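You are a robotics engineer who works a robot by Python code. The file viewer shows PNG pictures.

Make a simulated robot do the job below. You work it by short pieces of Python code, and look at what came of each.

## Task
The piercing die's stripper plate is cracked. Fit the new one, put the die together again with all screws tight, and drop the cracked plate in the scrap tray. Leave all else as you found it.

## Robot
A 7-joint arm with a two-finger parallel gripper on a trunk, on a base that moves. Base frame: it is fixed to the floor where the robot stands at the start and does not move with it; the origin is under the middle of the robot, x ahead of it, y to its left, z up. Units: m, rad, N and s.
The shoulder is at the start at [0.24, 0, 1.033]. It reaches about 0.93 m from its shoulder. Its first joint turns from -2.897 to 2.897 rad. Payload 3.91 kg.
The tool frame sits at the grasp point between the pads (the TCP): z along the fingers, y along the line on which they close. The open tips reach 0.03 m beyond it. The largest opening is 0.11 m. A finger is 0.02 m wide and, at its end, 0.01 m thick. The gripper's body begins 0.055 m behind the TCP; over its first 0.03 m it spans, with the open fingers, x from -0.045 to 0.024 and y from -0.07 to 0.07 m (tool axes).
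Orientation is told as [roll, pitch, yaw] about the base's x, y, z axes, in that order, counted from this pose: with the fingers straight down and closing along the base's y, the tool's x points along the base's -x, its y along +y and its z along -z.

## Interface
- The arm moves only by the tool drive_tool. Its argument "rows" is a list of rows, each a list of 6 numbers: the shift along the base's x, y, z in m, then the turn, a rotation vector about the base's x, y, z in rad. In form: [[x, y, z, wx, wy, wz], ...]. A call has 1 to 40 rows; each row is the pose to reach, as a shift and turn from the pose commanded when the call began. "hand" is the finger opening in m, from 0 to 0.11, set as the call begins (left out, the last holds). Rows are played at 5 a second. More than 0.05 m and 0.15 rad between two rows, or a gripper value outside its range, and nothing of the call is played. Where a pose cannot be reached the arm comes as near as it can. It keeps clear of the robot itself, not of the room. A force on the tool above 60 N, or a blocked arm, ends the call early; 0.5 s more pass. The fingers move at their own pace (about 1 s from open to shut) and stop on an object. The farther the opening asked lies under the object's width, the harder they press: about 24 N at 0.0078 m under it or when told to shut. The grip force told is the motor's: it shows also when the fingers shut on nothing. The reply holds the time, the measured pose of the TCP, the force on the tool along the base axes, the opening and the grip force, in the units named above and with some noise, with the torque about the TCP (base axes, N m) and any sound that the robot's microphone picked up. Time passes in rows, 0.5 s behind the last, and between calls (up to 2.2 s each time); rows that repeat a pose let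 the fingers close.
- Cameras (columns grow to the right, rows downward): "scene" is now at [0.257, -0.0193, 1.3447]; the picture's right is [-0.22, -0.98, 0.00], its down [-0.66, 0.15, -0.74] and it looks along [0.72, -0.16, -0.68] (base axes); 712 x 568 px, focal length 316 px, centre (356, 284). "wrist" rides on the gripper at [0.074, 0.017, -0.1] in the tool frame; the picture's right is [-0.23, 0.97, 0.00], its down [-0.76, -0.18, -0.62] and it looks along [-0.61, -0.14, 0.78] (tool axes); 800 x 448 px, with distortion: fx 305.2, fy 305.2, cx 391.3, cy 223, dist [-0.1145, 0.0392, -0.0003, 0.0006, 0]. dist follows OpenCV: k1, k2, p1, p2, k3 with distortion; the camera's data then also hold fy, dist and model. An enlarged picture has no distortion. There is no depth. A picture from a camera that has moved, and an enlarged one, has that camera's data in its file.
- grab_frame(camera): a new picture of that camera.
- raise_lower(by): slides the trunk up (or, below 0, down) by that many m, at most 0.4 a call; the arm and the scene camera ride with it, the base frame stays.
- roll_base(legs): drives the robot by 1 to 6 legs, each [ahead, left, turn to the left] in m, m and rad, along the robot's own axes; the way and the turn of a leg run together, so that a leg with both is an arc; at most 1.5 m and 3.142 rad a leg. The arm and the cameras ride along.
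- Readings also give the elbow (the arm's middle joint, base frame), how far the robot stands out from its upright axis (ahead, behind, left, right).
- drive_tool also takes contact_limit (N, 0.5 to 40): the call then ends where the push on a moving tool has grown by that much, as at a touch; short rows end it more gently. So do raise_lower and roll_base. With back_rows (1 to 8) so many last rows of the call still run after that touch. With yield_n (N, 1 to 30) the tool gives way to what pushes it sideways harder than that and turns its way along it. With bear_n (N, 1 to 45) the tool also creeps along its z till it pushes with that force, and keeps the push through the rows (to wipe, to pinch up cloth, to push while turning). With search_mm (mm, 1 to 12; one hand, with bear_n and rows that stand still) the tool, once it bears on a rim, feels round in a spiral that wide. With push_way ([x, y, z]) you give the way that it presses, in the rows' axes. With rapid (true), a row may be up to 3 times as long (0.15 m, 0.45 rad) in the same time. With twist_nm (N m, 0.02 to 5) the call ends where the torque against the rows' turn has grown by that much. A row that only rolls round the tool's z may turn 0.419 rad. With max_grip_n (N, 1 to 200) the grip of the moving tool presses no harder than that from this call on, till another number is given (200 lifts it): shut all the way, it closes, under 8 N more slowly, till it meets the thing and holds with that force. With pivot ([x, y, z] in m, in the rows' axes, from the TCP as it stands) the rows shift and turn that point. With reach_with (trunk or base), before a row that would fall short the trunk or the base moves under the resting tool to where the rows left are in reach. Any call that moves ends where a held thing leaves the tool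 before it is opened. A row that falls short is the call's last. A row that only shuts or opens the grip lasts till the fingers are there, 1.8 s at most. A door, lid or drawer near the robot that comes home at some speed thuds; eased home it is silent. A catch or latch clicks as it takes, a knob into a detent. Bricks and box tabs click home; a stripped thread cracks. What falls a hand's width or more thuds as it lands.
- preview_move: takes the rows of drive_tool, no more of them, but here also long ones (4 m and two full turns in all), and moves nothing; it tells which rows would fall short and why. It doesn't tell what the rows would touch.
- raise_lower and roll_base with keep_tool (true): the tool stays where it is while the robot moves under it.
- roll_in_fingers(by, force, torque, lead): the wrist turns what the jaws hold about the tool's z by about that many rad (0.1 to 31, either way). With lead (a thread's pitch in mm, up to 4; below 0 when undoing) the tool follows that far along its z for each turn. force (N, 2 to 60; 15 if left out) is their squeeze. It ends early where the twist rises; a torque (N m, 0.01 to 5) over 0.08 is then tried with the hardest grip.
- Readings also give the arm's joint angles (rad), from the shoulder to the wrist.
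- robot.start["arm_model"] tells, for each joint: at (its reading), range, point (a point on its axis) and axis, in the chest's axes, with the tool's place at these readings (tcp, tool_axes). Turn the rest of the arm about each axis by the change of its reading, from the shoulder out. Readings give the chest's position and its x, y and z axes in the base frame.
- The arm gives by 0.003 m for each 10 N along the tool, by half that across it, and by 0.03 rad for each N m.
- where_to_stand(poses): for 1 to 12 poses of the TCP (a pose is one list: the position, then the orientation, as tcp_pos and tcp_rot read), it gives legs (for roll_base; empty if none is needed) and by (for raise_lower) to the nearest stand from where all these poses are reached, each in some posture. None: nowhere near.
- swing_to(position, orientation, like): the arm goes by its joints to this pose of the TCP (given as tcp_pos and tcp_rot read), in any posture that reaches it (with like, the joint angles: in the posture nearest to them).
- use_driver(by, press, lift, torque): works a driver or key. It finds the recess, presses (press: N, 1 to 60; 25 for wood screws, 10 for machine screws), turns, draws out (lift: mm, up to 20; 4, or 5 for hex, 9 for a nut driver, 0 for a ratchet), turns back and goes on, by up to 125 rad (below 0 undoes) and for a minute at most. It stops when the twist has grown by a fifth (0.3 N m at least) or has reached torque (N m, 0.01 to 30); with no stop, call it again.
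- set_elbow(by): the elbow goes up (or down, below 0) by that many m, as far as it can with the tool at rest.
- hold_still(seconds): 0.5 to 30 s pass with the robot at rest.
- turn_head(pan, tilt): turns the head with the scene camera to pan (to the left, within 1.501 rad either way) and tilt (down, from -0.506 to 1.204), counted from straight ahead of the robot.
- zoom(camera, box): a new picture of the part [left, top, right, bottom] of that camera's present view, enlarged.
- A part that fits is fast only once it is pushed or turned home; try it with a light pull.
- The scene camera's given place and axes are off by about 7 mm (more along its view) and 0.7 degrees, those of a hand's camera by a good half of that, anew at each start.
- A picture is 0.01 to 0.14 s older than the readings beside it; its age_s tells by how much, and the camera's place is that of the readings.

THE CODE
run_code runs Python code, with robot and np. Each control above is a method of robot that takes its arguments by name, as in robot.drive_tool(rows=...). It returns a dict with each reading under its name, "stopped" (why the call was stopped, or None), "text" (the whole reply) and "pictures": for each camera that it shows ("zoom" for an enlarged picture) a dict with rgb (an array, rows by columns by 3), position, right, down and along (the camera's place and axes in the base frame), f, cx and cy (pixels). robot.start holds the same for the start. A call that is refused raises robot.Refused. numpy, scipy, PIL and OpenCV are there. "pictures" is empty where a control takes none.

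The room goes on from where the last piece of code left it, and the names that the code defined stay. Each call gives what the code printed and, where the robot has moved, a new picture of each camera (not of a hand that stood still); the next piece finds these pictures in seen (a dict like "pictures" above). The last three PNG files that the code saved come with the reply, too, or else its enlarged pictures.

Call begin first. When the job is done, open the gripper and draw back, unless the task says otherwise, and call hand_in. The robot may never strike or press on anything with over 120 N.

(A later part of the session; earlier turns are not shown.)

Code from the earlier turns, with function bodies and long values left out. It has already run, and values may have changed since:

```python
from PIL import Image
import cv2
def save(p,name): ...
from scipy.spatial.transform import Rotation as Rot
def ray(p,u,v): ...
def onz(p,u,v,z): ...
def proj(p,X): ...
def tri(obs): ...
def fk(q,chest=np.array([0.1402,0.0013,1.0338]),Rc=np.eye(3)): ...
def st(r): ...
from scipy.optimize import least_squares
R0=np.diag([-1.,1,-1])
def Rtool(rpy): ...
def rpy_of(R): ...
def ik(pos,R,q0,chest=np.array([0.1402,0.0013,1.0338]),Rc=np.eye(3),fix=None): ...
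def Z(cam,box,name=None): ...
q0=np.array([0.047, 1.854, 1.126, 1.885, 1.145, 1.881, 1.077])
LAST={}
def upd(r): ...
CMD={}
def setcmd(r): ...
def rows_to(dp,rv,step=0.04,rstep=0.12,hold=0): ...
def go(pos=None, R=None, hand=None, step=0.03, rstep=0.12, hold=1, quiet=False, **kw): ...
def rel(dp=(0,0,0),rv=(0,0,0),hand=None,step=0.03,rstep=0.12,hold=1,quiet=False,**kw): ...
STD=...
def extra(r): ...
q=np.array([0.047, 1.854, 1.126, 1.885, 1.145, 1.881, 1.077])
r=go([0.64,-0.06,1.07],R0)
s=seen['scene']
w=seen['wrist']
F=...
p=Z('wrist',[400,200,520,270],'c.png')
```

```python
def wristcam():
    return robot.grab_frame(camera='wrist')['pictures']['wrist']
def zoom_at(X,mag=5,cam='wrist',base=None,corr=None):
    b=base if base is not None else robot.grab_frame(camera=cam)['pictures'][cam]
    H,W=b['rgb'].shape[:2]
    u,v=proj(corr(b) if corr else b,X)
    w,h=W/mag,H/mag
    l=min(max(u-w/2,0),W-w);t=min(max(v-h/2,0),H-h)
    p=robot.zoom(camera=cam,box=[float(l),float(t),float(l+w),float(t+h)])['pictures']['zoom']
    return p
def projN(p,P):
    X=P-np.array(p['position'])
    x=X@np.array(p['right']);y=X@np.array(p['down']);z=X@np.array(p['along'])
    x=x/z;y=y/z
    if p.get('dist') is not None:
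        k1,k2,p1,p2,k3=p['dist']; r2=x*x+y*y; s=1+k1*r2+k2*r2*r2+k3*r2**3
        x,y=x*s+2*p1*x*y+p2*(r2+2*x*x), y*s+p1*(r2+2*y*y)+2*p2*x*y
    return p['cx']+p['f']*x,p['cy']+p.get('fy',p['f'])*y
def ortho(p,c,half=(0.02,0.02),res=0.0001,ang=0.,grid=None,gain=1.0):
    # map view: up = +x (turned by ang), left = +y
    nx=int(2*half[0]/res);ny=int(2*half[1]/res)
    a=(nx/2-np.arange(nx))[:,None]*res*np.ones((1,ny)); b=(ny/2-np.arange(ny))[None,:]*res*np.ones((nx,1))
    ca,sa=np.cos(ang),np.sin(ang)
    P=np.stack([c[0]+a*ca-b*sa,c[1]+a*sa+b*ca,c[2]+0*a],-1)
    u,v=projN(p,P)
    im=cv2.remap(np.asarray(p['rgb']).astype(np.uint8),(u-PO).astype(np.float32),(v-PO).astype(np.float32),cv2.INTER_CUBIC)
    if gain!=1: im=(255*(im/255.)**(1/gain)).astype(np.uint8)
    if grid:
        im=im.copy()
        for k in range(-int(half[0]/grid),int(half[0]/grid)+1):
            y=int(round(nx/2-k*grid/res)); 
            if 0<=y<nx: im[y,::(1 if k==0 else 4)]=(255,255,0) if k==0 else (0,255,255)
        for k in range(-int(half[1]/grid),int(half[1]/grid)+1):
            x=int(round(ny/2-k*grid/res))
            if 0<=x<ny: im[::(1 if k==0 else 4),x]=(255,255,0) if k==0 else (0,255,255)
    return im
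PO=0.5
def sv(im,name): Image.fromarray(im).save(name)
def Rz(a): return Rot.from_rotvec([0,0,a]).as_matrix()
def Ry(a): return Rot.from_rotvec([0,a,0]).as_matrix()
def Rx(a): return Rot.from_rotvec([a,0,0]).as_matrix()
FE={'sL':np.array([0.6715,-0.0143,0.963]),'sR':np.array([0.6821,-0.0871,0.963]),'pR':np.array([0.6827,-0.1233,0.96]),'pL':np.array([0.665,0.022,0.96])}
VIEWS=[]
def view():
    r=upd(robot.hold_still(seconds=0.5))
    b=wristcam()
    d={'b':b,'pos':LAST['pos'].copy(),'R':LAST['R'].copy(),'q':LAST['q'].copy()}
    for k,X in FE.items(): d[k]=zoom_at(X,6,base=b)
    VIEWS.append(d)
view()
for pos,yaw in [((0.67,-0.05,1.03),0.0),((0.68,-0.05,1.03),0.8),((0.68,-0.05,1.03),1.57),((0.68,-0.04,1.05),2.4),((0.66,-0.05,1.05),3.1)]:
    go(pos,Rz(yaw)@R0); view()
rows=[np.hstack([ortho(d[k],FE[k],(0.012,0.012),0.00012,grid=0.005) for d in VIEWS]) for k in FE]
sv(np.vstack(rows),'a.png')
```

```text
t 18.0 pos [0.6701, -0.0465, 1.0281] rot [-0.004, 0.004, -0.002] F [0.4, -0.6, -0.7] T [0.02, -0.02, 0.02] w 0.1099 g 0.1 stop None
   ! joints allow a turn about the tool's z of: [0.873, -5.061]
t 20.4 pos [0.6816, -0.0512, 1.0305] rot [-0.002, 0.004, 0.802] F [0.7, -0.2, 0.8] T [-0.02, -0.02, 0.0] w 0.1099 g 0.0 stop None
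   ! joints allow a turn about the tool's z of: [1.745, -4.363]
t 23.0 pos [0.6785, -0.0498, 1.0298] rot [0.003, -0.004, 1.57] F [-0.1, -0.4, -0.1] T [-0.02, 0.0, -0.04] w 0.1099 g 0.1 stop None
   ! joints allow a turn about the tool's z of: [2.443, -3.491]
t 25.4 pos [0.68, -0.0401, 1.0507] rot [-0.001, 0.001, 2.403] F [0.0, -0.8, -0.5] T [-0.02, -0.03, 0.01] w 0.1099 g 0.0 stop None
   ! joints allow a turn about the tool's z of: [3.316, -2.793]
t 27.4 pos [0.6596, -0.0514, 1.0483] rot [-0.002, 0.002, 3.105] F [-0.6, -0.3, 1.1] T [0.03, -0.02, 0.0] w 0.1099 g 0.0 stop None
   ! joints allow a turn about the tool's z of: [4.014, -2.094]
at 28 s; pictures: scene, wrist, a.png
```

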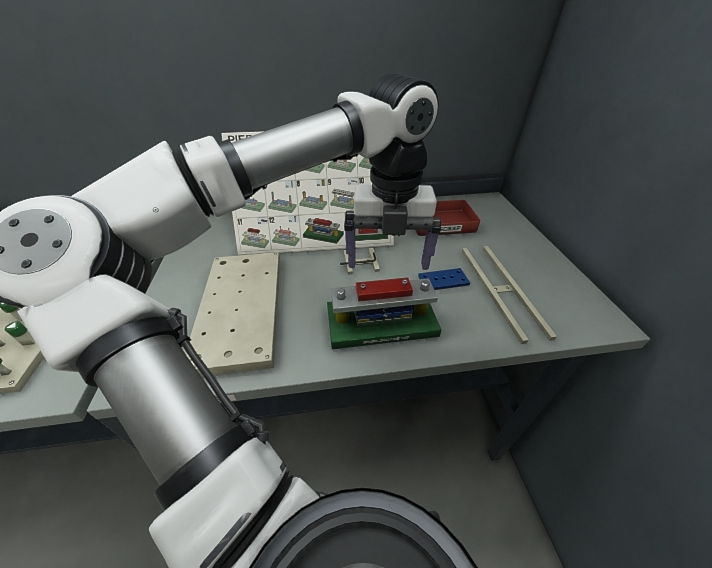

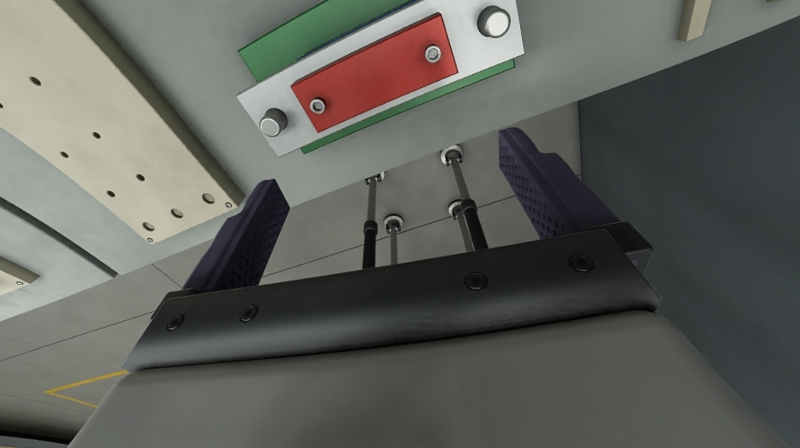

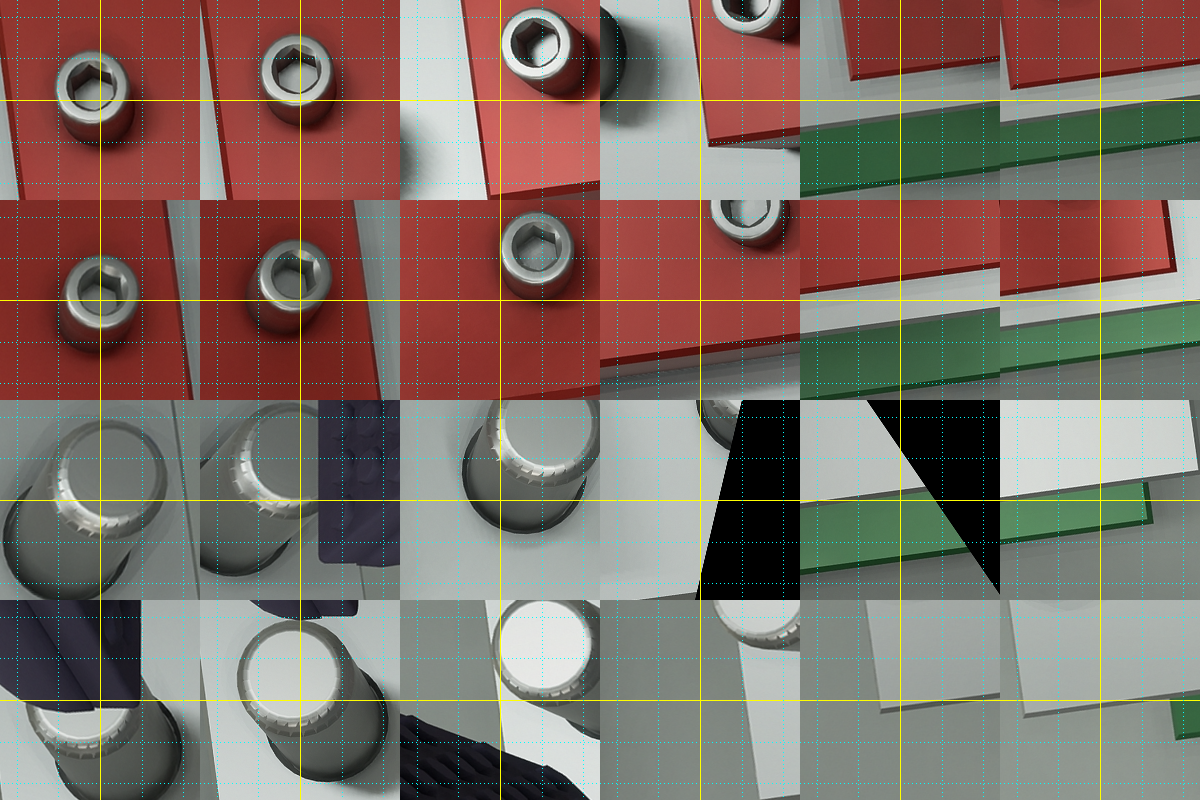

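```python
def o2w(c,half,res,col,row,ang=0.):
    a=half[0]-row*res;b=half[1]-col*res
    return np.array([c[0]+a*np.cos(ang)-b*np.sin(ang),c[1]+a*np.sin(ang)+b*np.cos(ang),c[2]])
for k,pts,last in [('sL',[(92,86),(96,69),(136,42),(146,0)],(318,105)),('sR',[(101,91),(95,74),(136,47),(146,5)],(433,53))]:
    obs=[]
    for d,(cc,rr) in zip(VIEWS,pts):
        u,v=proj(d[k],o2w(FE[k],(0.012,0.012),0.00012,cc,rr)); obs.append((d[k],u,v))
    obs.append((VIEWS[5]['b'],*last))
    print(k,tri(obs))
    FE[k]=tri(obs)[0]
FE['pL']=tri([(VIEWS[5]['b'],270,128),(VIEWS[1]['pL'],*proj(VIEWS[1]['pL'],o2w(FE['pL'],(0.012,0.012),0.00012,93,73)))])[0]
FE['pR']=tri([(VIEWS[5]['b'],494,23),(VIEWS[0]['pR'],*proj(VIEWS[0]['pR'],o2w(FE['pR'],(0.012,0.012),0.00012,112,75)))])[0]
print(FE)
rows=[np.hstack([ortho(d[k],FE[k],(0.012,0.012),0.00012,grid=0.005) for d in VIEWS]) for k in FE]
sv(np.vstack(rows),'a.png')
```

```text
sL (array([ 0.6849, -0.0094,  0.9444]), [0.0021, 0.0028, 0.0012, 0.0014, 0.0044])
sR (array([ 0.6956, -0.0901,  0.9446]), [0.0021, 0.0029, 0.0015, 0.0016, 0.0047])
{'sL': array([ 0.6849, -0.0094,  0.9444]), 'sR': array([ 0.6956, -0.0901,  0.9446]), 'pR': array([ 0.7012, -0.1307,  0.9333]), 'pL': array([0.6783, 0.0328, 0.9398])}
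at 28 s; pictures: a.png
```

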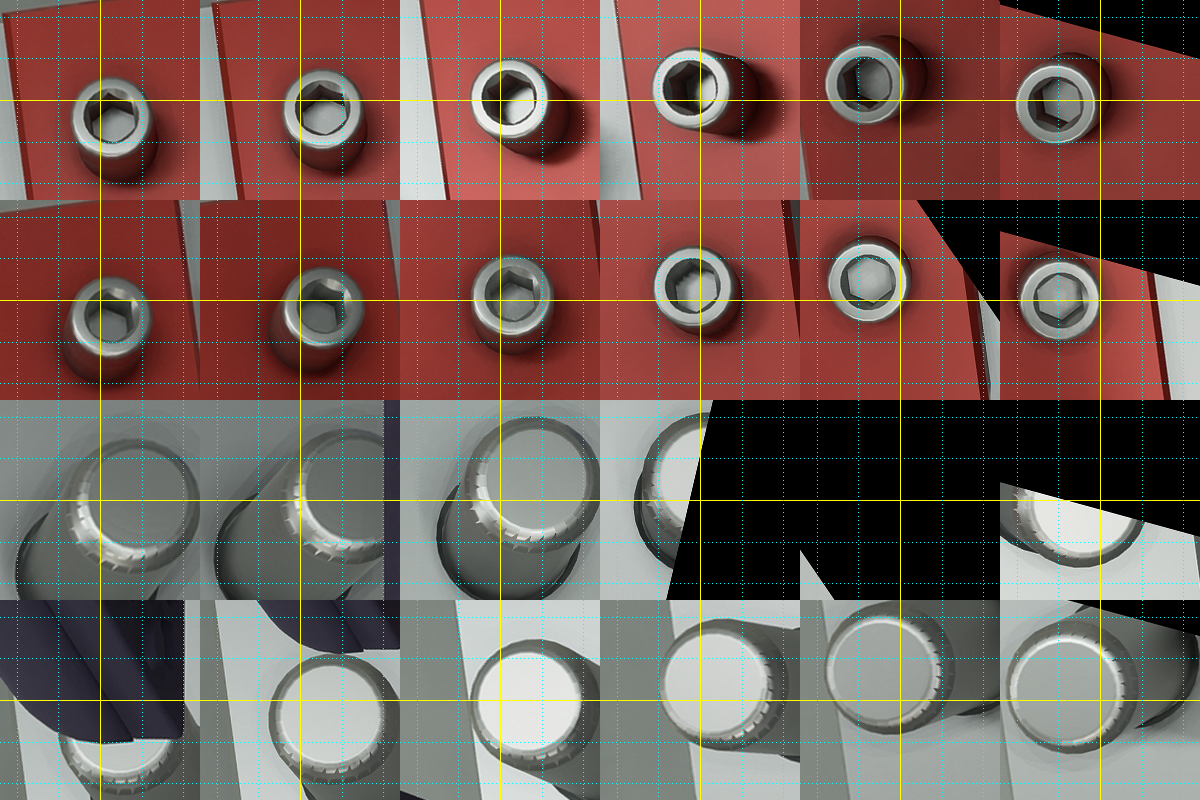

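```python
FE0={k:v.copy() for k,v in FE.items()}
PK={'sL':{0:(112,116),1:(122,108),2:(109,98),3:(91,88),4:(63,84),5:(55,104)},
'sR':{0:(111,116),1:(124,106),2:(112,96),3:(93,86),4:(68,82),5:(59,100)},
'pL':{1:(130,118),2:(127,103),3:(113,86),4:(86,74),5:(66,91)},'pR':{0:(138,101),2:(135,75)}}
OBS=[]
for k in PK:
    for i,(cc,rr) in PK[k].items():
        p=VIEWS[i][k]; OBS.append((k,i,p,proj(p,o2w(FE0[k],(0.012,0.012),0.00012,cc,rr))))
FE['pL']=np.array([0.679,0.031,0.942]);FE['pR']=np.array([0.7015,-0.1315,0.942])
for pos,R in [((0.69,-0.05,1.0),Rz(3.1)@R0),((0.66,-0.05,1.02),Ry(-0.4)@Rz(3.1)@R0),((0.69,-0.05,1.12),Rz(2.0)@R0),((0.69,-0.08,1.02),Rx(0.4)@Rz(1.57)@R0),((0.69,-0.05,1.0),Rz(0.1)@R0),((0.67,-0.03,1.02),Rz(-0.6)@R0)]:
    go(pos,R); view()
rows=[np.hstack([ortho(d[k],FE[k],(0.012,0.012),0.00012,grid=0.005) for d in VIEWS[6:]]) for k in FE]
sv(np.vstack(rows),'a.png')
```

```text
t 28.9 pos [0.6901, -0.0488, 1.0017] rot [-0.001, 0.0, 3.102] F [0.6, -0.4, 0.4] T [0.0, 0.01, -0.02] w 0.1099 g 0.0 stop None
   ! joints allow a turn about the tool's z of: [4.014, -2.094]
t 30.6 pos [0.6607, -0.0522, 1.0203] rot [-0.013, 0.399, 3.101] F [0.2, 0.0, -0.8] T [0.01, 0.02, 0.02] w 0.1099 g 0.1 stop None
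   ! joints allow a turn about the tool's z of: [4.189, -1.745]
t 33.5 pos [0.6905, -0.0486, 1.1212] rot [0.001, 0.001, 1.99] F [0.5, 0.7, -0.4] T [-0.01, 0.01, 0.01] w 0.1099 g 0.0 stop None
   ! joints allow a turn about the tool's z of: [2.793, -3.142]
t 35.7 pos [0.6884, -0.0824, 1.0167] rot [-0.005, -0.403, 1.571] F [-0.5, 0.5, 0.1] T [-0.02, 0.01, -0.01] w 0.1099 g 0.0 stop None
   ! joints allow a turn about the tool's z of: [2.618, -3.316]
t 39.2 pos [0.6921, -0.0482, 1.0028] rot [0.003, -0.001, 0.096] F [-0.2, 0.0, 0.0] T [0.05, 0.02, -0.02] w 0.1099 g 0.1 stop None
   ! joints allow a turn about the tool's z of: [1.047, -5.061]
t 41.5 pos [0.6703, -0.03, 1.0187] rot [0.0, 0.005, -0.598] F [0.5, 0.1, -0.6] T [-0.01, -0.02, 0.0] w 0.1099 g 0.1 stop None
   ! joints allow a turn about the tool's z of: [0.349, -5.76]
at 42 s; pictures: scene, wrist, a.png
```

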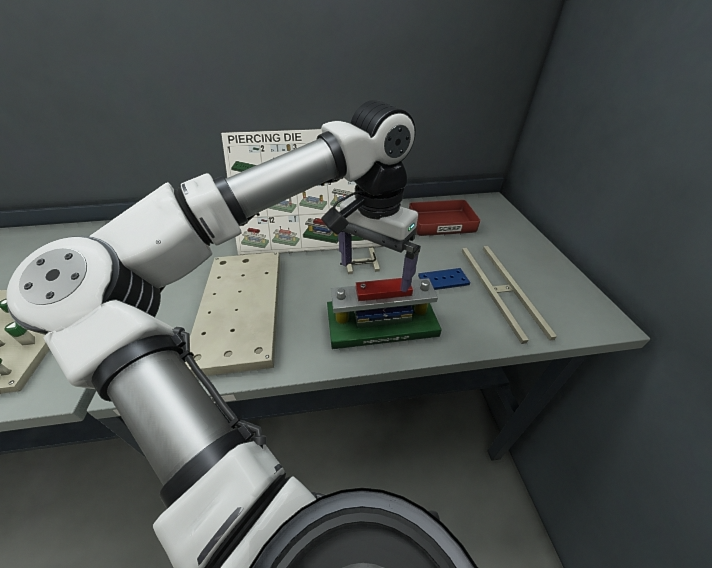

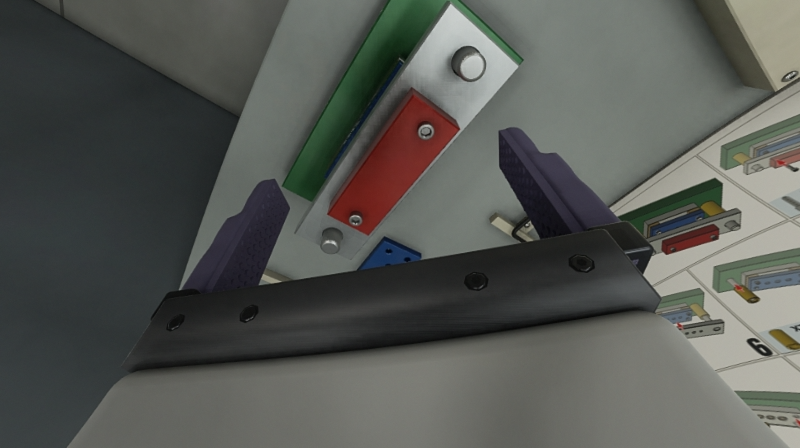

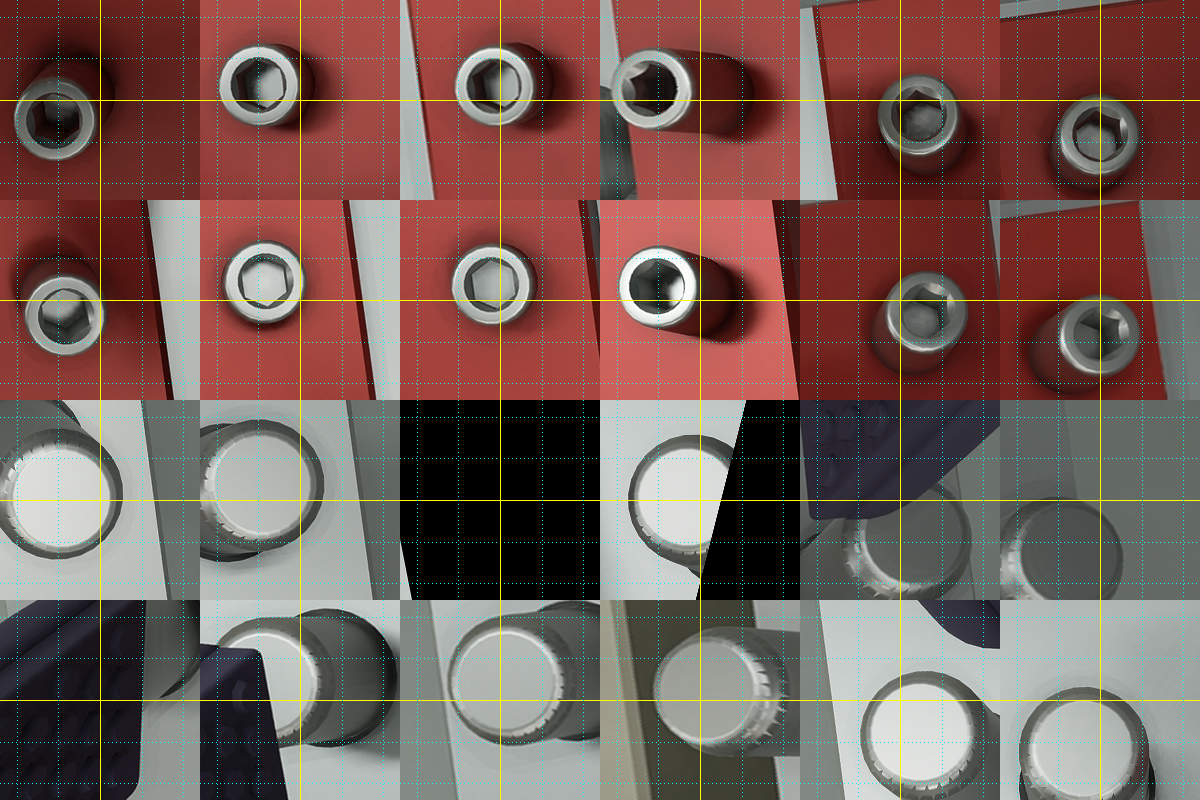

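```python
PK2={'sL':{6:(55,120),7:(59,85),8:(95,86),9:(51,89),10:(118,113),11:(99,135)},
'sR':{6:(65,115),7:(64,81),8:(92,84),9:(57,87),10:(127,110),11:(100,134)},
'pR':{6:(59,96),7:(60,84),9:(93,98)},'pL':{8:(107,83),9:(107,90),10:(121,133),11:(82,150)}}
for k in PK2:
    for i,(cc,rr) in PK2[k].items():
        p=VIEWS[i][k]; OBS.append((k,i,p,proj(p,o2w(FE[k],(0.012,0.012),0.00012,cc,rr))))
def corrp(p,x):
    M=np.array([p['right'],p['down'],p['along']]).T
    U,_,Vt=np.linalg.svd(M);M=U@Vt
    q=dict(p); q['position']=np.array(p['position'])+M@x[:3]
    M2=M@Rot.from_rotvec(x[3:6]).as_matrix()
    q['right'],q['down'],q['along']=M2.T
    return q
keys=list(FE)
def res(x):
    out=[]
    for k,i,p,uv in OBS:
        X=x[6+3*keys.index(k):][:3]; q=corrp(p,x)
        out+=list((proj(q,X)-uv)/p['f']*np.linalg.norm(X-q['position'])*1000)
    return np.r_[out,x[:3]/0.004*0.2,x[3:6]/0.007*0.2]
x0=np.r_[np.zeros(6),np.concatenate([FE[k] for k in keys])]
sol=least_squares(res,x0,x_scale=0.001)
print(sol.x[:6],sol.x[6:].reshape(-1,3))
e=sol.fun[:-6].reshape(-1,2);print('rms',e.std())
for (k,i,p,uv),ee in zip(OBS,e): print(k,i,ee.round(2),end='; ')
print(np.sqrt(np.diag(np.linalg.inv(sol.jac.T@sol.jac)))*e.std())
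for d in VIEWS:
    b=d['b'];print(d['R'].T@(b['position']-d['pos']), d['R'].T@b['along'], d['sL']['position']-b['position'])
```

```text
[ 0.0039  0.003  -0.0037 -0.0065 -0.006   0.0123] [[ 0.6836 -0.0087  0.9536]
 [ 0.6933 -0.0882  0.9535]
 [ 0.6985 -0.1302  0.9454]
 [ 0.6783  0.0333  0.9453]]
rms 0.5514263655694874
sL 0 [ 0.16 -0.38]; sL 1 [ 0.75 -1.14]; sL 2 [-0.13  0.06]; sL 3 [-0.25  0.17]; sL 4 [ 1.07 -0.36]; sL 5 [0.   0.19]; sR 0 [-0.02 -0.22]; sR 1 [ 0.28 -1.04]; sR 2 [-0.24  0.15]; sR 3 [-0.42  0.12]; sR 4 [ 1.03 -0.24]; sR 5 [-0.08  0.37]; pL 1 [ 1.3  -1.14]; pL 2 [-0.09  0.03]; pL 3 [-0.36 -0.07]; pL 4 [ 0.48 -0.09]; pL 5 [0.06 0.  ]; pR 0 [ 0.18 -0.12]; pR 2 [-0.06 -0.79]; sL 6 [-0.06 -0.39]; sL 7 [-0.43 -0.1 ]; sL 8 [-0.39  0.51]; sL 9 [-0.4  -0.15]; sL 10 [ 0.32 -0.06]; sL 11 [-0.57  1.64]; sR 6 [-0.33 -0.26]; sR 7 [-0.15  0.  ]; sR 8 [-0.38  0.41]; sR 9 [-0.48 -0.1 ]; sR 10 [ 0.59 -0.2 ]; sR 11 [-0.41  1.32]; pR 6 [-0.27 -0.15]; pR 7 [ 0.35 -0.06]; pR 9 [-0.38  0.55]; pL 8 [-0.54  0.43]; pL 9 [-0.23 -0.63]; pL 10 [ 0.72 -0.11]; pL 11 [-0.72  1.75]; [0.0007 0.0006 0.0011 0.0025 0.0041 0.0048 0.0003 0.0003 0.0007 0.0003 0.0003 0.0006 0.0005 0.0005 0.0006 0.0005 0.0005 0.0007]
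[ 0.0746  0.0202 -0.1005] [-0.6071 -0.1458  0.7811] [0. 0. 0.]
[ 0.0723  0.0168 -0.0999] [-0.6062 -0.1425  0.7825] [0. 0. 0.]
[ 0.0735  0.0183 -0.1003] [-0.6077 -0.1405  0.7817] [0. 0. 0.]
[ 0.0729  0.0167 -0.0999] [-0.6082 -0.1416  0.7811] [0. 0. 0.]
[ 0.0729  0.0159 -0.1007] [-0.606  -0.1424  0.7826] [0. 0. 0.]
[ 0.0737  0.0156 -0.1018] [-0.6082 -0.1433  0.7807] [0. 0. 0.]
[ 0.0733  0.0168 -0.1008] [-0.6081 -0.1425  0.7809] [0. 0. 0.]
[ 0.0731  0.0145 -0.1004] [-0.6048 -0.1414  0.7837] [0. 0. 0.]
[ 0.0724  0.0178 -0.0988] [-0.607  -0.1437  0.7816] [0. 0. 0.]
[ 0.0712  0.0167 -0.1001] [-0.6083 -0.1394  0.7813] [0. 0. 0.]
[ 0.0741  0.0175 -0.0996] [-0.606  -0.1419  0.7827] [0. 0. 0.]
[ 0.0755  0.0186 -0.1   ] [-0.6075 -0.1423  0.7815] [0. 0. 0.]
at 42 s; pictures: none, as the robot has not moved
```

```python
for i in range(5):
    r=upd(robot.hold_still(seconds=0.5)); b=wristcam()
    print(r['tcp_pos'],r['tcp_rot'],r['joint angles'],r['chest position'],b['position'],b['along'])
# refit with TCP pose
Mn=np.mean([d['R'].T@np.array([d['b']['right'],d['b']['down'],d['b']['along']]).T for d in VIEWS],0)
U,_,Vt=np.linalg.svd(Mn);Mn=U@Vt
tn=np.mean([d['R'].T@(d['b']['position']-d['pos']) for d in VIEWS],0)
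print(Mn,tn)
def camfrom(p,pos,R,x):
    q=dict(p); q['position']=pos+R@(tn+Mn@x[:3])
    M2=R@Mn@Rot.from_rotvec(x[3:6]).as_matrix()
    q['right'],q['down'],q['along']=M2.T
    return q
def res2(x):
    out=[]
    for k,i,p,uv in OBS:
        X=x[6+3*keys.index(k):][:3]; q=camfrom(p,VIEWS[i]['pos'],VIEWS[i]['R'],x)
        out+=list((proj(q,X)-uv)/p['f']*np.linalg.norm(X-q['position'])*1000)
    return np.r_[out,x[:3]/0.004*0.2,x[3:6]/0.007*0.2]
sol2=least_squares(res2,x0,x_scale=0.001)
print(sol2.x[:6],sol2.x[6:].reshape(-1,3))
e=sol2.fun[:-6].reshape(-1,2);print('rms',e.std())
for (k,i,p,uv),ee in zip(OBS,e): print(k,i,ee.round(2),end='; ')
```

```text
[0.6703, -0.0299, 1.0187] [0.0, 0.005, -0.596] [-0.942, 1.843, 1.246, 1.915, 1.197, 1.773, 2.683] [0.1401, -0.0007, 1.0328] [0.6188 0.0276 1.1191] [ 0.4197 -0.4565 -0.7845]
[0.6703, -0.0299, 1.0187] [0.0, 0.005, -0.596] [-0.942, 1.843, 1.246, 1.915, 1.197, 1.773, 2.683] [0.1401, -0.0007, 1.0328] [0.6188 0.0276 1.1191] [ 0.4197 -0.4564 -0.7845]
[0.6703, -0.0299, 1.0187] [0.0, 0.005, -0.596] [-0.942, 1.843, 1.246, 1.915, 1.197, 1.773, 2.683] [0.1401, -0.0007, 1.0328] [0.6188 0.0276 1.1191] [ 0.4197 -0.4565 -0.7845]
[0.6703, -0.0299, 1.0187] [0.0, 0.005, -0.596] [-0.942, 1.843, 1.246, 1.915, 1.197, 1.773, 2.683] [0.1401, -0.0007, 1.0328] [0.6188 0.0276 1.1191] [ 0.4197 -0.4564 -0.7845]
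[0.6703, -0.0299, 1.0187] [0.0, 0.005, -0.596] [-0.942, 1.843, 1.246, 1.915, 1.197, 1.773, 2.683] [0.1401, -0.0007, 1.0328] [0.6188 0.0276 1.1191] [ 0.4197 -0.4565 -0.7845]
[[-0.2271 -0.7615 -0.6071]
 [ 0.9739 -0.177  -0.1423]
 [ 0.0009 -0.6235  0.7818]] [ 0.0733  0.0171 -0.1002]
[ 0.0014  0.0013 -0.0028 -0.0053  0.0089 -0.0042] [[ 0.6834 -0.0095  0.95  ]
 [ 0.6949 -0.0895  0.9501]
 [ 0.701  -0.1319  0.9418]
 [ 0.6771  0.0328  0.9416]]
rms 0.5812075610810061
sL 0 [ 0.65 -0.31]; sL 1 [-0.65  0.46]; sL 2 [ 0.47 -0.25]; sL 3 [-0.69 -0.18]; sL 4 [ 0.57 -0.71]; sL 5 [-0.22  0.49]; sR 0 [ 0.18 -0.22]; sR 1 [-0.43  0.43]; sR 2 [ 0.4  -0.07]; sR 3 [-0.71 -0.19]; sR 4 [ 0.63 -0.78]; sR 5 [0.28 0.37]; pL 1 [-0.67  0.57]; pL 2 [ 0.66 -0.4 ]; pL 3 [-0.76 -0.37]; pL 4 [-0.01 -0.29]; pL 5 [-0.49  0.65]; pR 0 [-0.07 -0.15]; pR 2 [ 0.39 -1.13]; sL 6 [ 0.96 -0.71]; sL 7 [-1.05  0.67]; sL 8 [0.01 0.14]; sL 9 [-0.35  0.47]; sL 10 [ 0.06 -0.52]; sL 11 [0.35 0.42]; sR 6 [ 0.95 -0.51]; sR 7 [-1.15  0.81]; sR 8 [0.22 0.36]; sR 9 [-0.64  0.62]; sR 10 [ 0.77 -0.81]; sR 11 [0.18 0.25]; pR 6 [ 1.45 -0.69]; pR 7 [-1.03  0.75]; pR 9 [-0.85  0.98]; pL 8 [-0.14  0.07]; pL 9 [0.15 0.01]; pL 10 [ 0.18 -0.61]; pL 11 [0.4  0.24];
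at 45 s; pictures: scene, wrist
```

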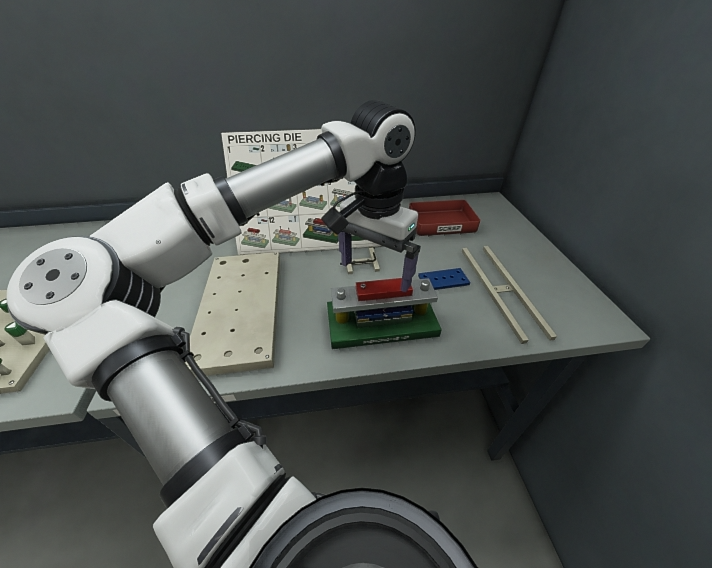

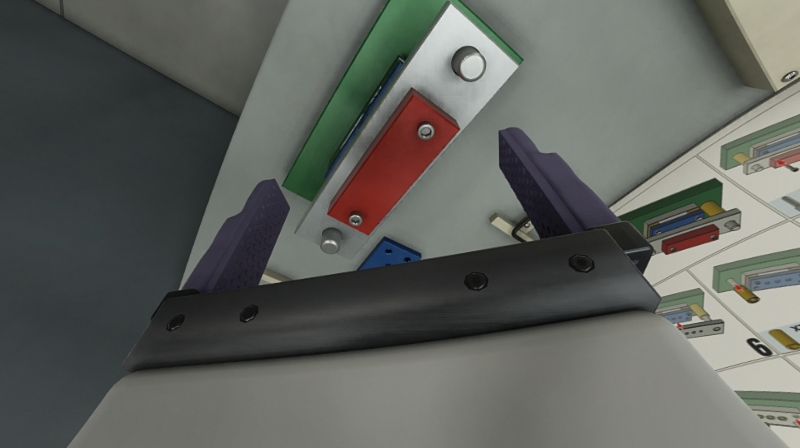

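```python
go((0.69,-0.05,1.01),Rz(1.7)@R0)
b0=wristcam(); u,v=proj(camfrom(b0,LAST['pos'],LAST['R'],sol2.x),[0.6934,-0.0895,0.95]); box=[u-66,v-37,u+66,v+37]
def gray(p): return cv2.cvtColor(np.asarray(p['rgb']).astype(np.uint8),cv2.COLOR_RGB2GRAY).astype(np.float32)
z0=Z('wrist',box); g0=gray(z0)[124:324,300:500]
def shift(z):
    m=cv2.matchTemplate(gray(z),g0,cv2.TM_CCOEFF_NORMED); _,_,_,l=cv2.minMaxLoc(m); return (np.array(l)-[300,124])*0.16/z['f']*1000
print(LAST['pos'],LAST['r']['tcp_rot'],z0['position'])
for d in [(0.01,0,0),(-0.01,0,0),(0,0.01,0),(0,-0.01,0),(0,0,0.03),(0.001,0,0),(0.05,0,0.03)]:
    rel(d,quiet=True); rel(-np.array(d),quiet=True)
    z=Z('wrist',box)
    print(d,LAST['pos'],LAST['r']['tcp_rot'],z['position'],fk(LAST['q'])[0],LAST['r']['chest position'],shift(z).round(2))
save(z,'a.png')
```

```text
t 49.2 pos [0.688, -0.0496, 1.0102] rot [0.001, 0.001, 1.704] F [0.5, -0.2, -0.4] T [-0.01, -0.01, -0.01] w 0.1099 g 0.0 stop None
   ! joints allow a turn about the tool's z of: [2.618, -3.491]
[ 0.688  -0.0496  1.0102] [0.001, 0.001, 1.704] [ 0.6801 -0.1234  1.1111]
(0.01, 0, 0) [ 0.6884 -0.0487  1.0105] [0.0, 0.001, 1.702] [ 0.6802 -0.1224  1.1124] [ 0.6882 -0.0482  1.0129] [0.14, -0.0007, 1.0327] [ 0.   -0.19]
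(-0.01, 0, 0) [ 0.6881 -0.0496  1.0107] [0.001, 0.001, 1.702] [ 0.6813 -0.1245  1.1109] [ 0.6892 -0.0485  1.0119] [0.14, -0.0007, 1.0327] [0.48 1.24]
(0, 0.01, 0) [ 0.6883 -0.0504  1.0111] [0.001, 0.001, 1.702] [ 0.6815 -0.1242  1.1106] [ 0.6881 -0.0488  1.0117] [0.1401, -0.0006, 1.0327] [0.1  1.43]
(0, -0.01, 0) [ 0.6881 -0.0485  1.0107] [0.001, 0.001, 1.702] [ 0.6812 -0.1237  1.1093] [ 0.6885 -0.0475  1.0111] [0.1401, -0.0008, 1.0327] [0.29 0.67]
(0, 0, 0.03) [ 0.6875 -0.0504  1.0092] [0.001, 0.001, 1.702] [ 0.6805 -0.1246  1.1095] [ 0.6873 -0.0493  1.011 ] [0.1399, -0.0007, 1.0327] [-1.05  2.57]
(0.001, 0, 0) [ 0.6868 -0.0491  1.0082] [0.001, 0.001, 1.702] [ 0.6794 -0.1239  1.1108] [ 0.6878 -0.0482  1.011 ] [0.1401, -0.0007, 1.0327] [-0.95  1.24]
(0.05, 0, 0.03) [ 0.6888 -0.0484  1.0097] [-0.001, 0.0, 1.702] [ 0.6804 -0.123   1.1098] [ 0.6885 -0.047   1.0105] [0.14, -0.0006, 1.0327] [0. 0.]
at 59 s; pictures: scene, wrist, a.png
```

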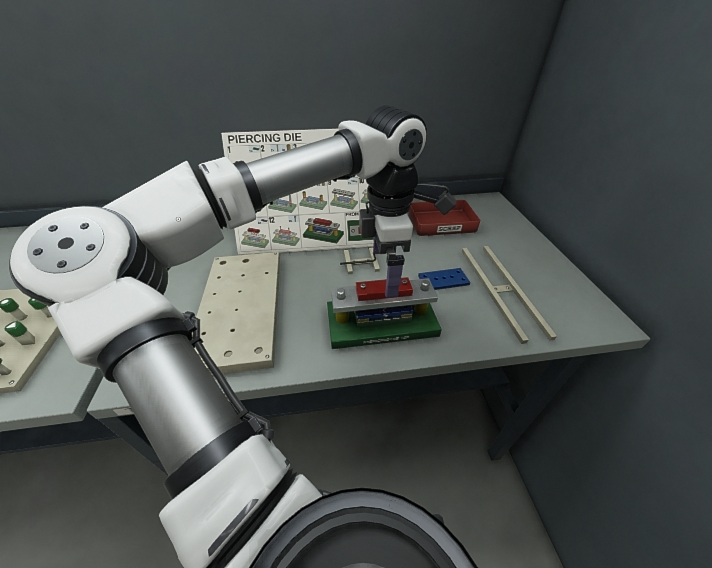

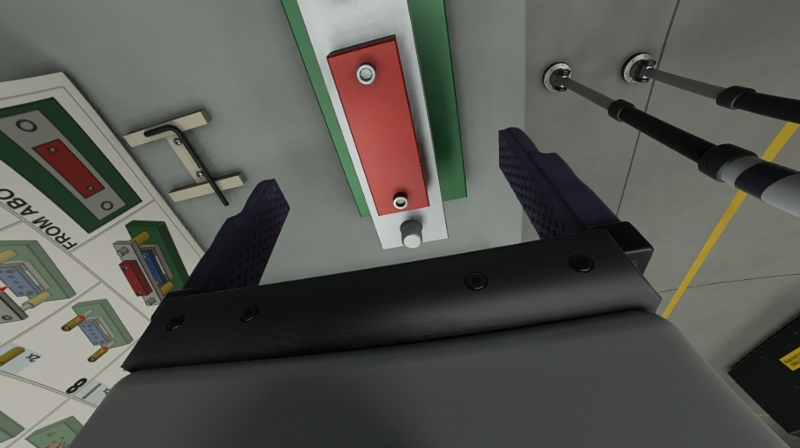

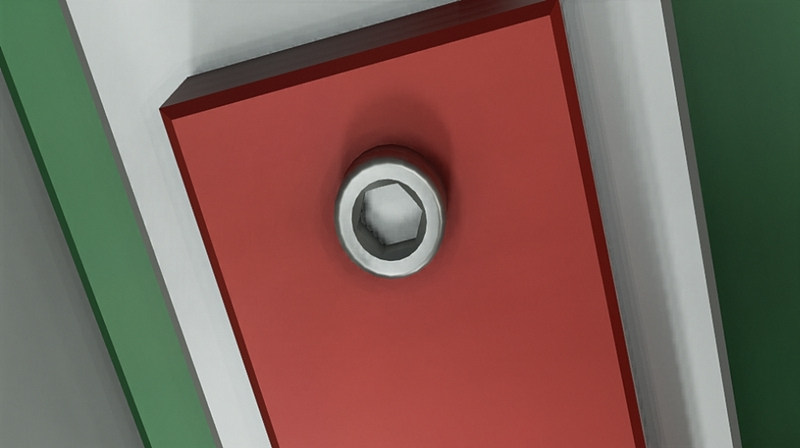

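```python
def fit_hex(p,X,af=0.0051,rr=0.0045,rng=0.003,res=0.00005,wc=1.0,gain=1.0):
    half=rng+rr+0.0015
    im=ortho(p,X,(half,half),res,gain=gain); g=cv2.GaussianBlur(cv2.cvtColor(im,cv2.COLOR_RGB2GRAY).astype(np.float32),(0,0),1.5)
    gx=cv2.Sobel(g,cv2.CV_32F,1,0);gy=cv2.Sobel(g,cv2.CV_32F,0,1)
    n=g.shape[0];c0=n/2
    def samp(G,xs,ys): return cv2.remap(G,xs.astype(np.float32),ys.astype(np.float32),cv2.INTER_LINEAR)
    def score(cx,cy,a):
        t=np.linspace(-0.8,0.8,9)*af/2/np.sqrt(3)/res; an=a+np.arange(6)*np.pi/3
        nx=np.repeat(np.cos(an),9);ny=np.repeat(np.sin(an),9);tt=np.tile(t,6)
        px=nx*af/2/res-ny*tt;py=ny*af/2/res+nx*tt
        xs=cx[:,None]+px;ys=cy[:,None]+py
        v=samp(gx,xs,ys)*nx+samp(gy,xs,ys)*ny
        s=np.sqrt(np.abs(v)).mean(1)
        th=np.linspace(0,2*np.pi,48,endpoint=False);nx=np.cos(th);ny=np.sin(th)
        xs=cx[:,None]+nx*rr/res;ys=cy[:,None]+ny*rr/res
        v=samp(gx,xs,ys)*nx+samp(gy,xs,ys)*ny
        return s+wc*np.sqrt(np.abs(v)).mean(1)
    k=np.arange(-rng/res,rng/res+1,2.);CX,CY=[a.ravel()+c0 for a in np.meshgrid(k,k)]
    best=(-1,)
    for a in np.radians(np.arange(0,60,5)):
        s=score(CX,CY,a);i=s.argmax()
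        if s[i]>best[0]: best=(s[i],CX[i],CY[i],a)
    k=np.arange(-3,3.1,0.5);CX,CY=np.meshgrid(k+best[1],k+best[2]);CX=CX.ravel();CY=CY.ravel()
    for a in best[3]+np.radians(np.arange(-5,5.1,1)):
        s=score(CX,CY,a);i=s.argmax()
        if s[i]>best[0]: best=(s[i],CX[i],CY[i],a)
    s,cx,cy,a=best
    vis=im.copy();an=a+np.pi/6+np.arange(6)*np.pi/3
    cv2.polylines(vis,[np.round(np.c_[cx+np.cos(an)*af/np.sqrt(3)/res,cy+np.sin(an)*af/np.sqrt(3)/res]).astype(np.int32)],True,(0,255,0),1)
    cv2.circle(vis,(int(round(cx)),int(round(cy))),int(rr/res),(0,255,255),1)
    Xw=np.array([X[0]+(c0-cy)*res,X[1]+(c0-cx)*res,X[2]])
    # direction of a flat's normal as base yaw
    yaw=np.arctan2(-np.cos(a),-np.sin(a))%(np.pi/3)
    return Xw,yaw,s,vis
XC=sol2.x[:6].copy()
def avgpos(pos,R,b):
    return 0.6*pos+0.4*(np.array(b['position'])-R@tn)
def cc(p,pos=None,R=None):
    pos=LAST['pos'] if pos is None else pos; R=LAST['R'] if R is None else R
    return camfrom(p,avgpos(pos,R,p),R,XC)
FE={'sL':np.array([0.6834,-0.0095,0.951]),'sR':np.array([0.6945,-0.0893,0.951])}
def view():
    r=upd(robot.hold_still(seconds=0.5)); b=wristcam()
    d={'b':b,'pos':LAST['pos'].copy(),'R':LAST['R'].copy(),'q':LAST['q'].copy()}
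    for k,X in FE.items(): d[k]=zoom_at(X,6,base=b,corr=cc)
    VIEWS.append(d)
for pos,R in [((0.69,-0.05,1.0),Rz(1.7)@R0),((0.69,-0.04,1.0),Rx(-0.35)@Rz(1.7)@R0),((0.69,-0.07,1.01),Rx(0.5)@Rz(1.7)@R0),((0.69,-0.05,1.06),Ry(-0.4)@Rz(1.7)@R0),((0.70,-0.05,1.04),Ry(0.25)@Rz(1.7)@R0),
              ((0.69,-0.04,1.0),Rz(3.3)@R0),((0.69,-0.04,1.0),Rz(4.6)@R0),((0.69,-0.02,1.01),Rx(-0.4)@Rz(4.6)@R0),((0.69,-0.05,1.1),Rz(4.0)@R0),((0.68,-0.05,1.15),Rz(2.6)@R0),((0.68,-0.05,1.15),Rz(1.2)@R0),((0.64,-0.05,1.12),Rz(0)@R0),((0.66,-0.05,1.0),Ry(-0.45)@Rz(0.1)@R0),((0.69,-0.05,1.0),Rz(0.1)@R0)]:
    go(pos,R,quiet=True); view()
HO=[];vs=[]
for i,d in enumerate(VIEWS):
    for k in FE:
        q=cc(d[k],d['pos'],d['R']); Xw,yaw,s,vis=fit_hex(q,FE[k])
        HO.append((k,i,d[k],proj(q,Xw),yaw,s)); vs.append(cv2.resize(vis,(120,120),interpolation=cv2.INTER_AREA))
while len(vs)%10: vs.append(vs[0]*0)
sv(np.vstack([np.hstack(vs[i:i+10]) for i in range(0,len(vs),10)]),'a.png')
print([(h[0],h[1],round(np.degrees(h[4])),round(float(h[5]),1)) for h in HO])
```

```text
[('sL', 0, 38, 17.4), ('sR', 0, 39, 13.8), ('sL', 1, 39, 18.5), ('sR', 1, 39, 12.8), ('sL', 2, 38, 18.6), ('sR', 2, 36, 15.5), ('sL', 3, 38, 16.6), ('sR', 3, 39, 17.4), ('sL', 4, 38, 15.5), ('sR', 4, 48, 17.6), ('sL', 5, 39, 17.1), ('sR', 5, 38, 18.5), ('sL', 6, 39, 12.2), ('sR', 6, 40, 16.0), ('sL', 7, 38, 18.0), ('sR', 7, 39, 22.1), ('sL', 8, 38, 17.9), ('sR', 8, 38, 18.7), ('sL', 9, 37, 16.0), ('sR', 9, 57, 16.0), ('sL', 10, 38, 13.6), ('sR', 10, 39, 12.3), ('sL', 11, 38, 15.8), ('sR', 11, 38, 12.1), ('sL', 12, 36, 16.1), ('sR', 12, 38, 17.8), ('sL', 13, 38, 15.7), ('sR', 13, 38, 23.2), ('sL', 14, 34, 15.4), ('sR', 14, 46, 15.3), ('sL', 15, 39, 16.7), ('sR', 15, 39, 18.0), ('sL', 16, 37, 16.8), ('sR', 16, 37, 16.3), ('sL',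 17, 39, 15.2), ('sR', 17, 38, 17.4), ('sL', 18, 38, 15.6), ('sR', 18, 41, 12.2), ('sL', 19, 40, 14.3), ('sR', 19, 39, 10.8), ('sL', 20, 38, 19.1), ('sR', 20, 38, 20.0), ('sL', 21, 37, 16.9), ('sR', 21, 38, 18.9), ('sL', 22, 38, 19.2), ('sR', 22, 39, 21.7), ('sL', 23, 39, 19.1), ('sR', 23, 38, 16.0), ('sL', 24, 39, 12.7), ('sR', 24, 38, 10.7), ('sL', 25, 38, 13.7), ('sR', 25, 37, 12.5)]
at 93 s; pictures: scene, wrist, a.png
```

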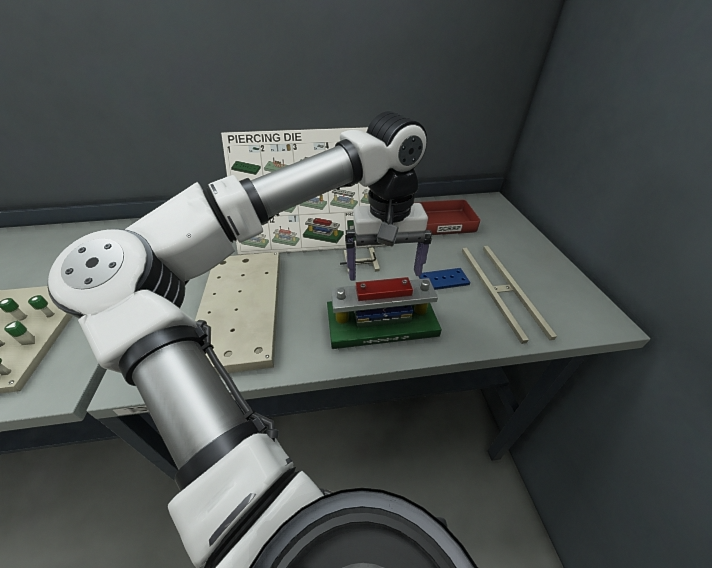

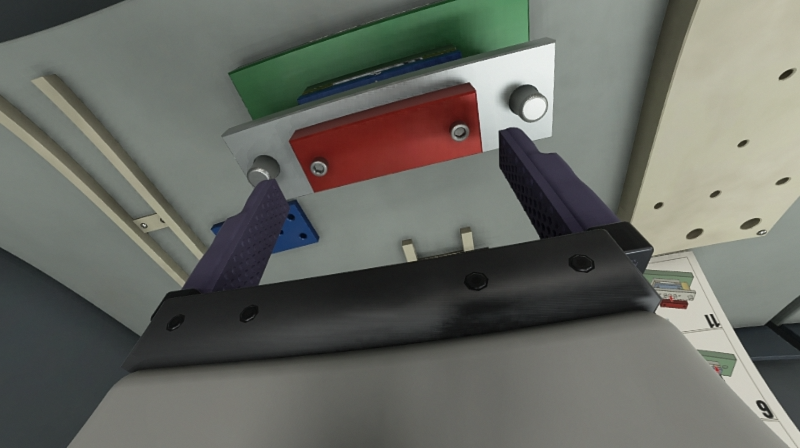

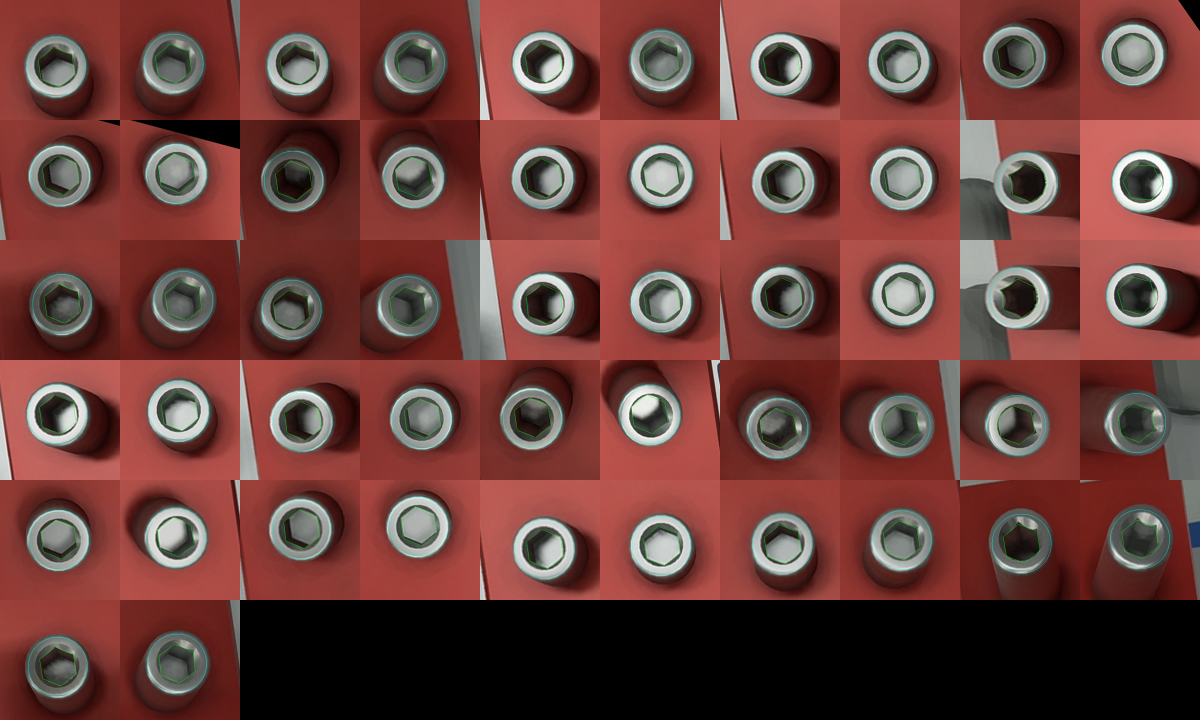

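```python
nV=len(VIEWS)
def res3(x,w=0.6):
    out=[]
    for k,i,p,uv,_,_ in HO:
        d=VIEWS[i];X=x[6:9] if k=='sL' else x[9:12]
        pos=w*d['pos']+(1-w)*(np.array(p['position'])-d['R']@tn)+x[12+3*i:15+3*i]
        q=camfrom(p,pos,d['R'],x)
        out+=list((proj(q,X)-uv)/p['f']*np.linalg.norm(X-q['position'])/0.00015)
    return np.r_[out,x[:3]/0.003,x[3:6]/0.006,x[12:]/0.0005]
x0=np.r_[XC,FE['sL'],FE['sR'],np.zeros(3*nV)]
for w in (1.0,0.6,0.3):
    s3=least_squares(lambda x:res3(x,w),x0,x_scale=0.001,max_nfev=8)
    print(w,s3.cost,s3.x[:6],s3.x[6:12],np.linalg.norm(s3.x[6:9]-s3.x[9:12]),s3.x[12:].std(),s3.fun[:2*len(HO)].std())
    if w==0.6: S3=s3
print(np.sqrt(np.diag(np.linalg.inv(S3.jac.T@S3.jac)))[:12])
print((S3.x[12:].reshape(-1,3)*1000).round(1).T)
```

```text
1.0 46.38647149561759 [ 0.002   0.002  -0.0021 -0.0042  0.0071 -0.0024] [ 0.6832 -0.0099  0.9515  0.6944 -0.0892  0.9517] 0.08003636551755705 0.0004806151384581691 0.4073320734712688
0.6 30.688758507765236 [ 0.0022  0.0023 -0.0024 -0.005   0.0058 -0.001 ] [ 0.6832 -0.0094  0.952   0.6943 -0.0887  0.9521] 0.07999554695183238 0.00038495216704403744 0.335918995649534
0.3 34.872829013981026 [ 0.0024  0.0024 -0.0027 -0.0055  0.0048  0.0001] [ 0.6832 -0.0091  0.9524  0.6942 -0.0883  0.9524] 0.07996514570580451 0.0004178379473379524 0.33561141351056484
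[0.0004 0.0005 0.0006 0.0014 0.0026 0.0029 0.0002 0.0002 0.0005 0.0002 0.0002 0.0005]
[[-0.  -0.3 -0.2  0.6 -0.1 -0.1  0.1  0.3  0.3  0.3 -0.2  0.3  0.6 -0.5 -0.3 -0.5 -0.2 -0.1  0.5  0.2 -0.1 -1.2  0.8 -0.2 -0.1  0. ]
 [-0.4 -0.3  0.1 -0.2 -0.8  0.4 -0.3  0.9  0.3  0.1  0.4 -0.8  0.1  0.  -0.1 -0.3  0.2 -0.7  0.4 -0.1  0.6  0.1  0.1  0.6  0.1 -0.4]
 [ 0.1  0.2  0.1  0.1  0.   0.5 -0.3  0.1 -0.1  0.6 -0.4  0.6  0.2 -0.  -0.1 -0.8 -0.2  0.3 -0.6 -0.2  0.1  0.1  0.2 -0.4 -0.1 -0.1]]
at 93 s; pictures: none, as the robot has not moved
```

```python
XC=S3.x[:6].copy()
def avgpos(pos,R,b): return 0.55*pos+0.45*(np.array(b['position'])-R@tn)
DC=np.array([0.68875,-0.04905,0]);A=0.139
def D(a,b,z): return np.array([DC[0]+a*np.cos(A)-b*np.sin(A),DC[1]+a*np.sin(A)+b*np.cos(A),z])
def toD(X):
    d=np.array(X)-DC; return np.array([d[0]*np.cos(A)+d[1]*np.sin(A),-d[0]*np.sin(A)+d[1]*np.cos(A),X[2]])
def snap(X=None,mag=3):
    b=wristcam()
    if X is None: return cc(b)
    return cc(zoom_at(X,mag,base=b,corr=cc))
go((0.62,-0.06,1.0),Ry(-0.45)@Rz(0.14)@R0)
pA=snap(D(-0.03,0,0.89),2.6); save(pA,'a.png')
pA2=snap(D(-0.03,0.03,0.89),6); save(pA2,'b.png')
pA3=snap(D(-0.03,-0.03,0.89),6); save(pA3,'c.png')
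```

```text
t 94.9 pos [0.6204, -0.0589, 0.9998] rot [-0.072, -0.443, 0.158] F [-0.7, -0.3, 0.2] T [-0.02, -0.03, -0.03] w 0.1099 g 0.0 stop None
   ! joints allow a turn about the tool's z of: [1.222, -4.538]
at 95 s; pictures: scene, wrist, a.png, b.png, c.png
```

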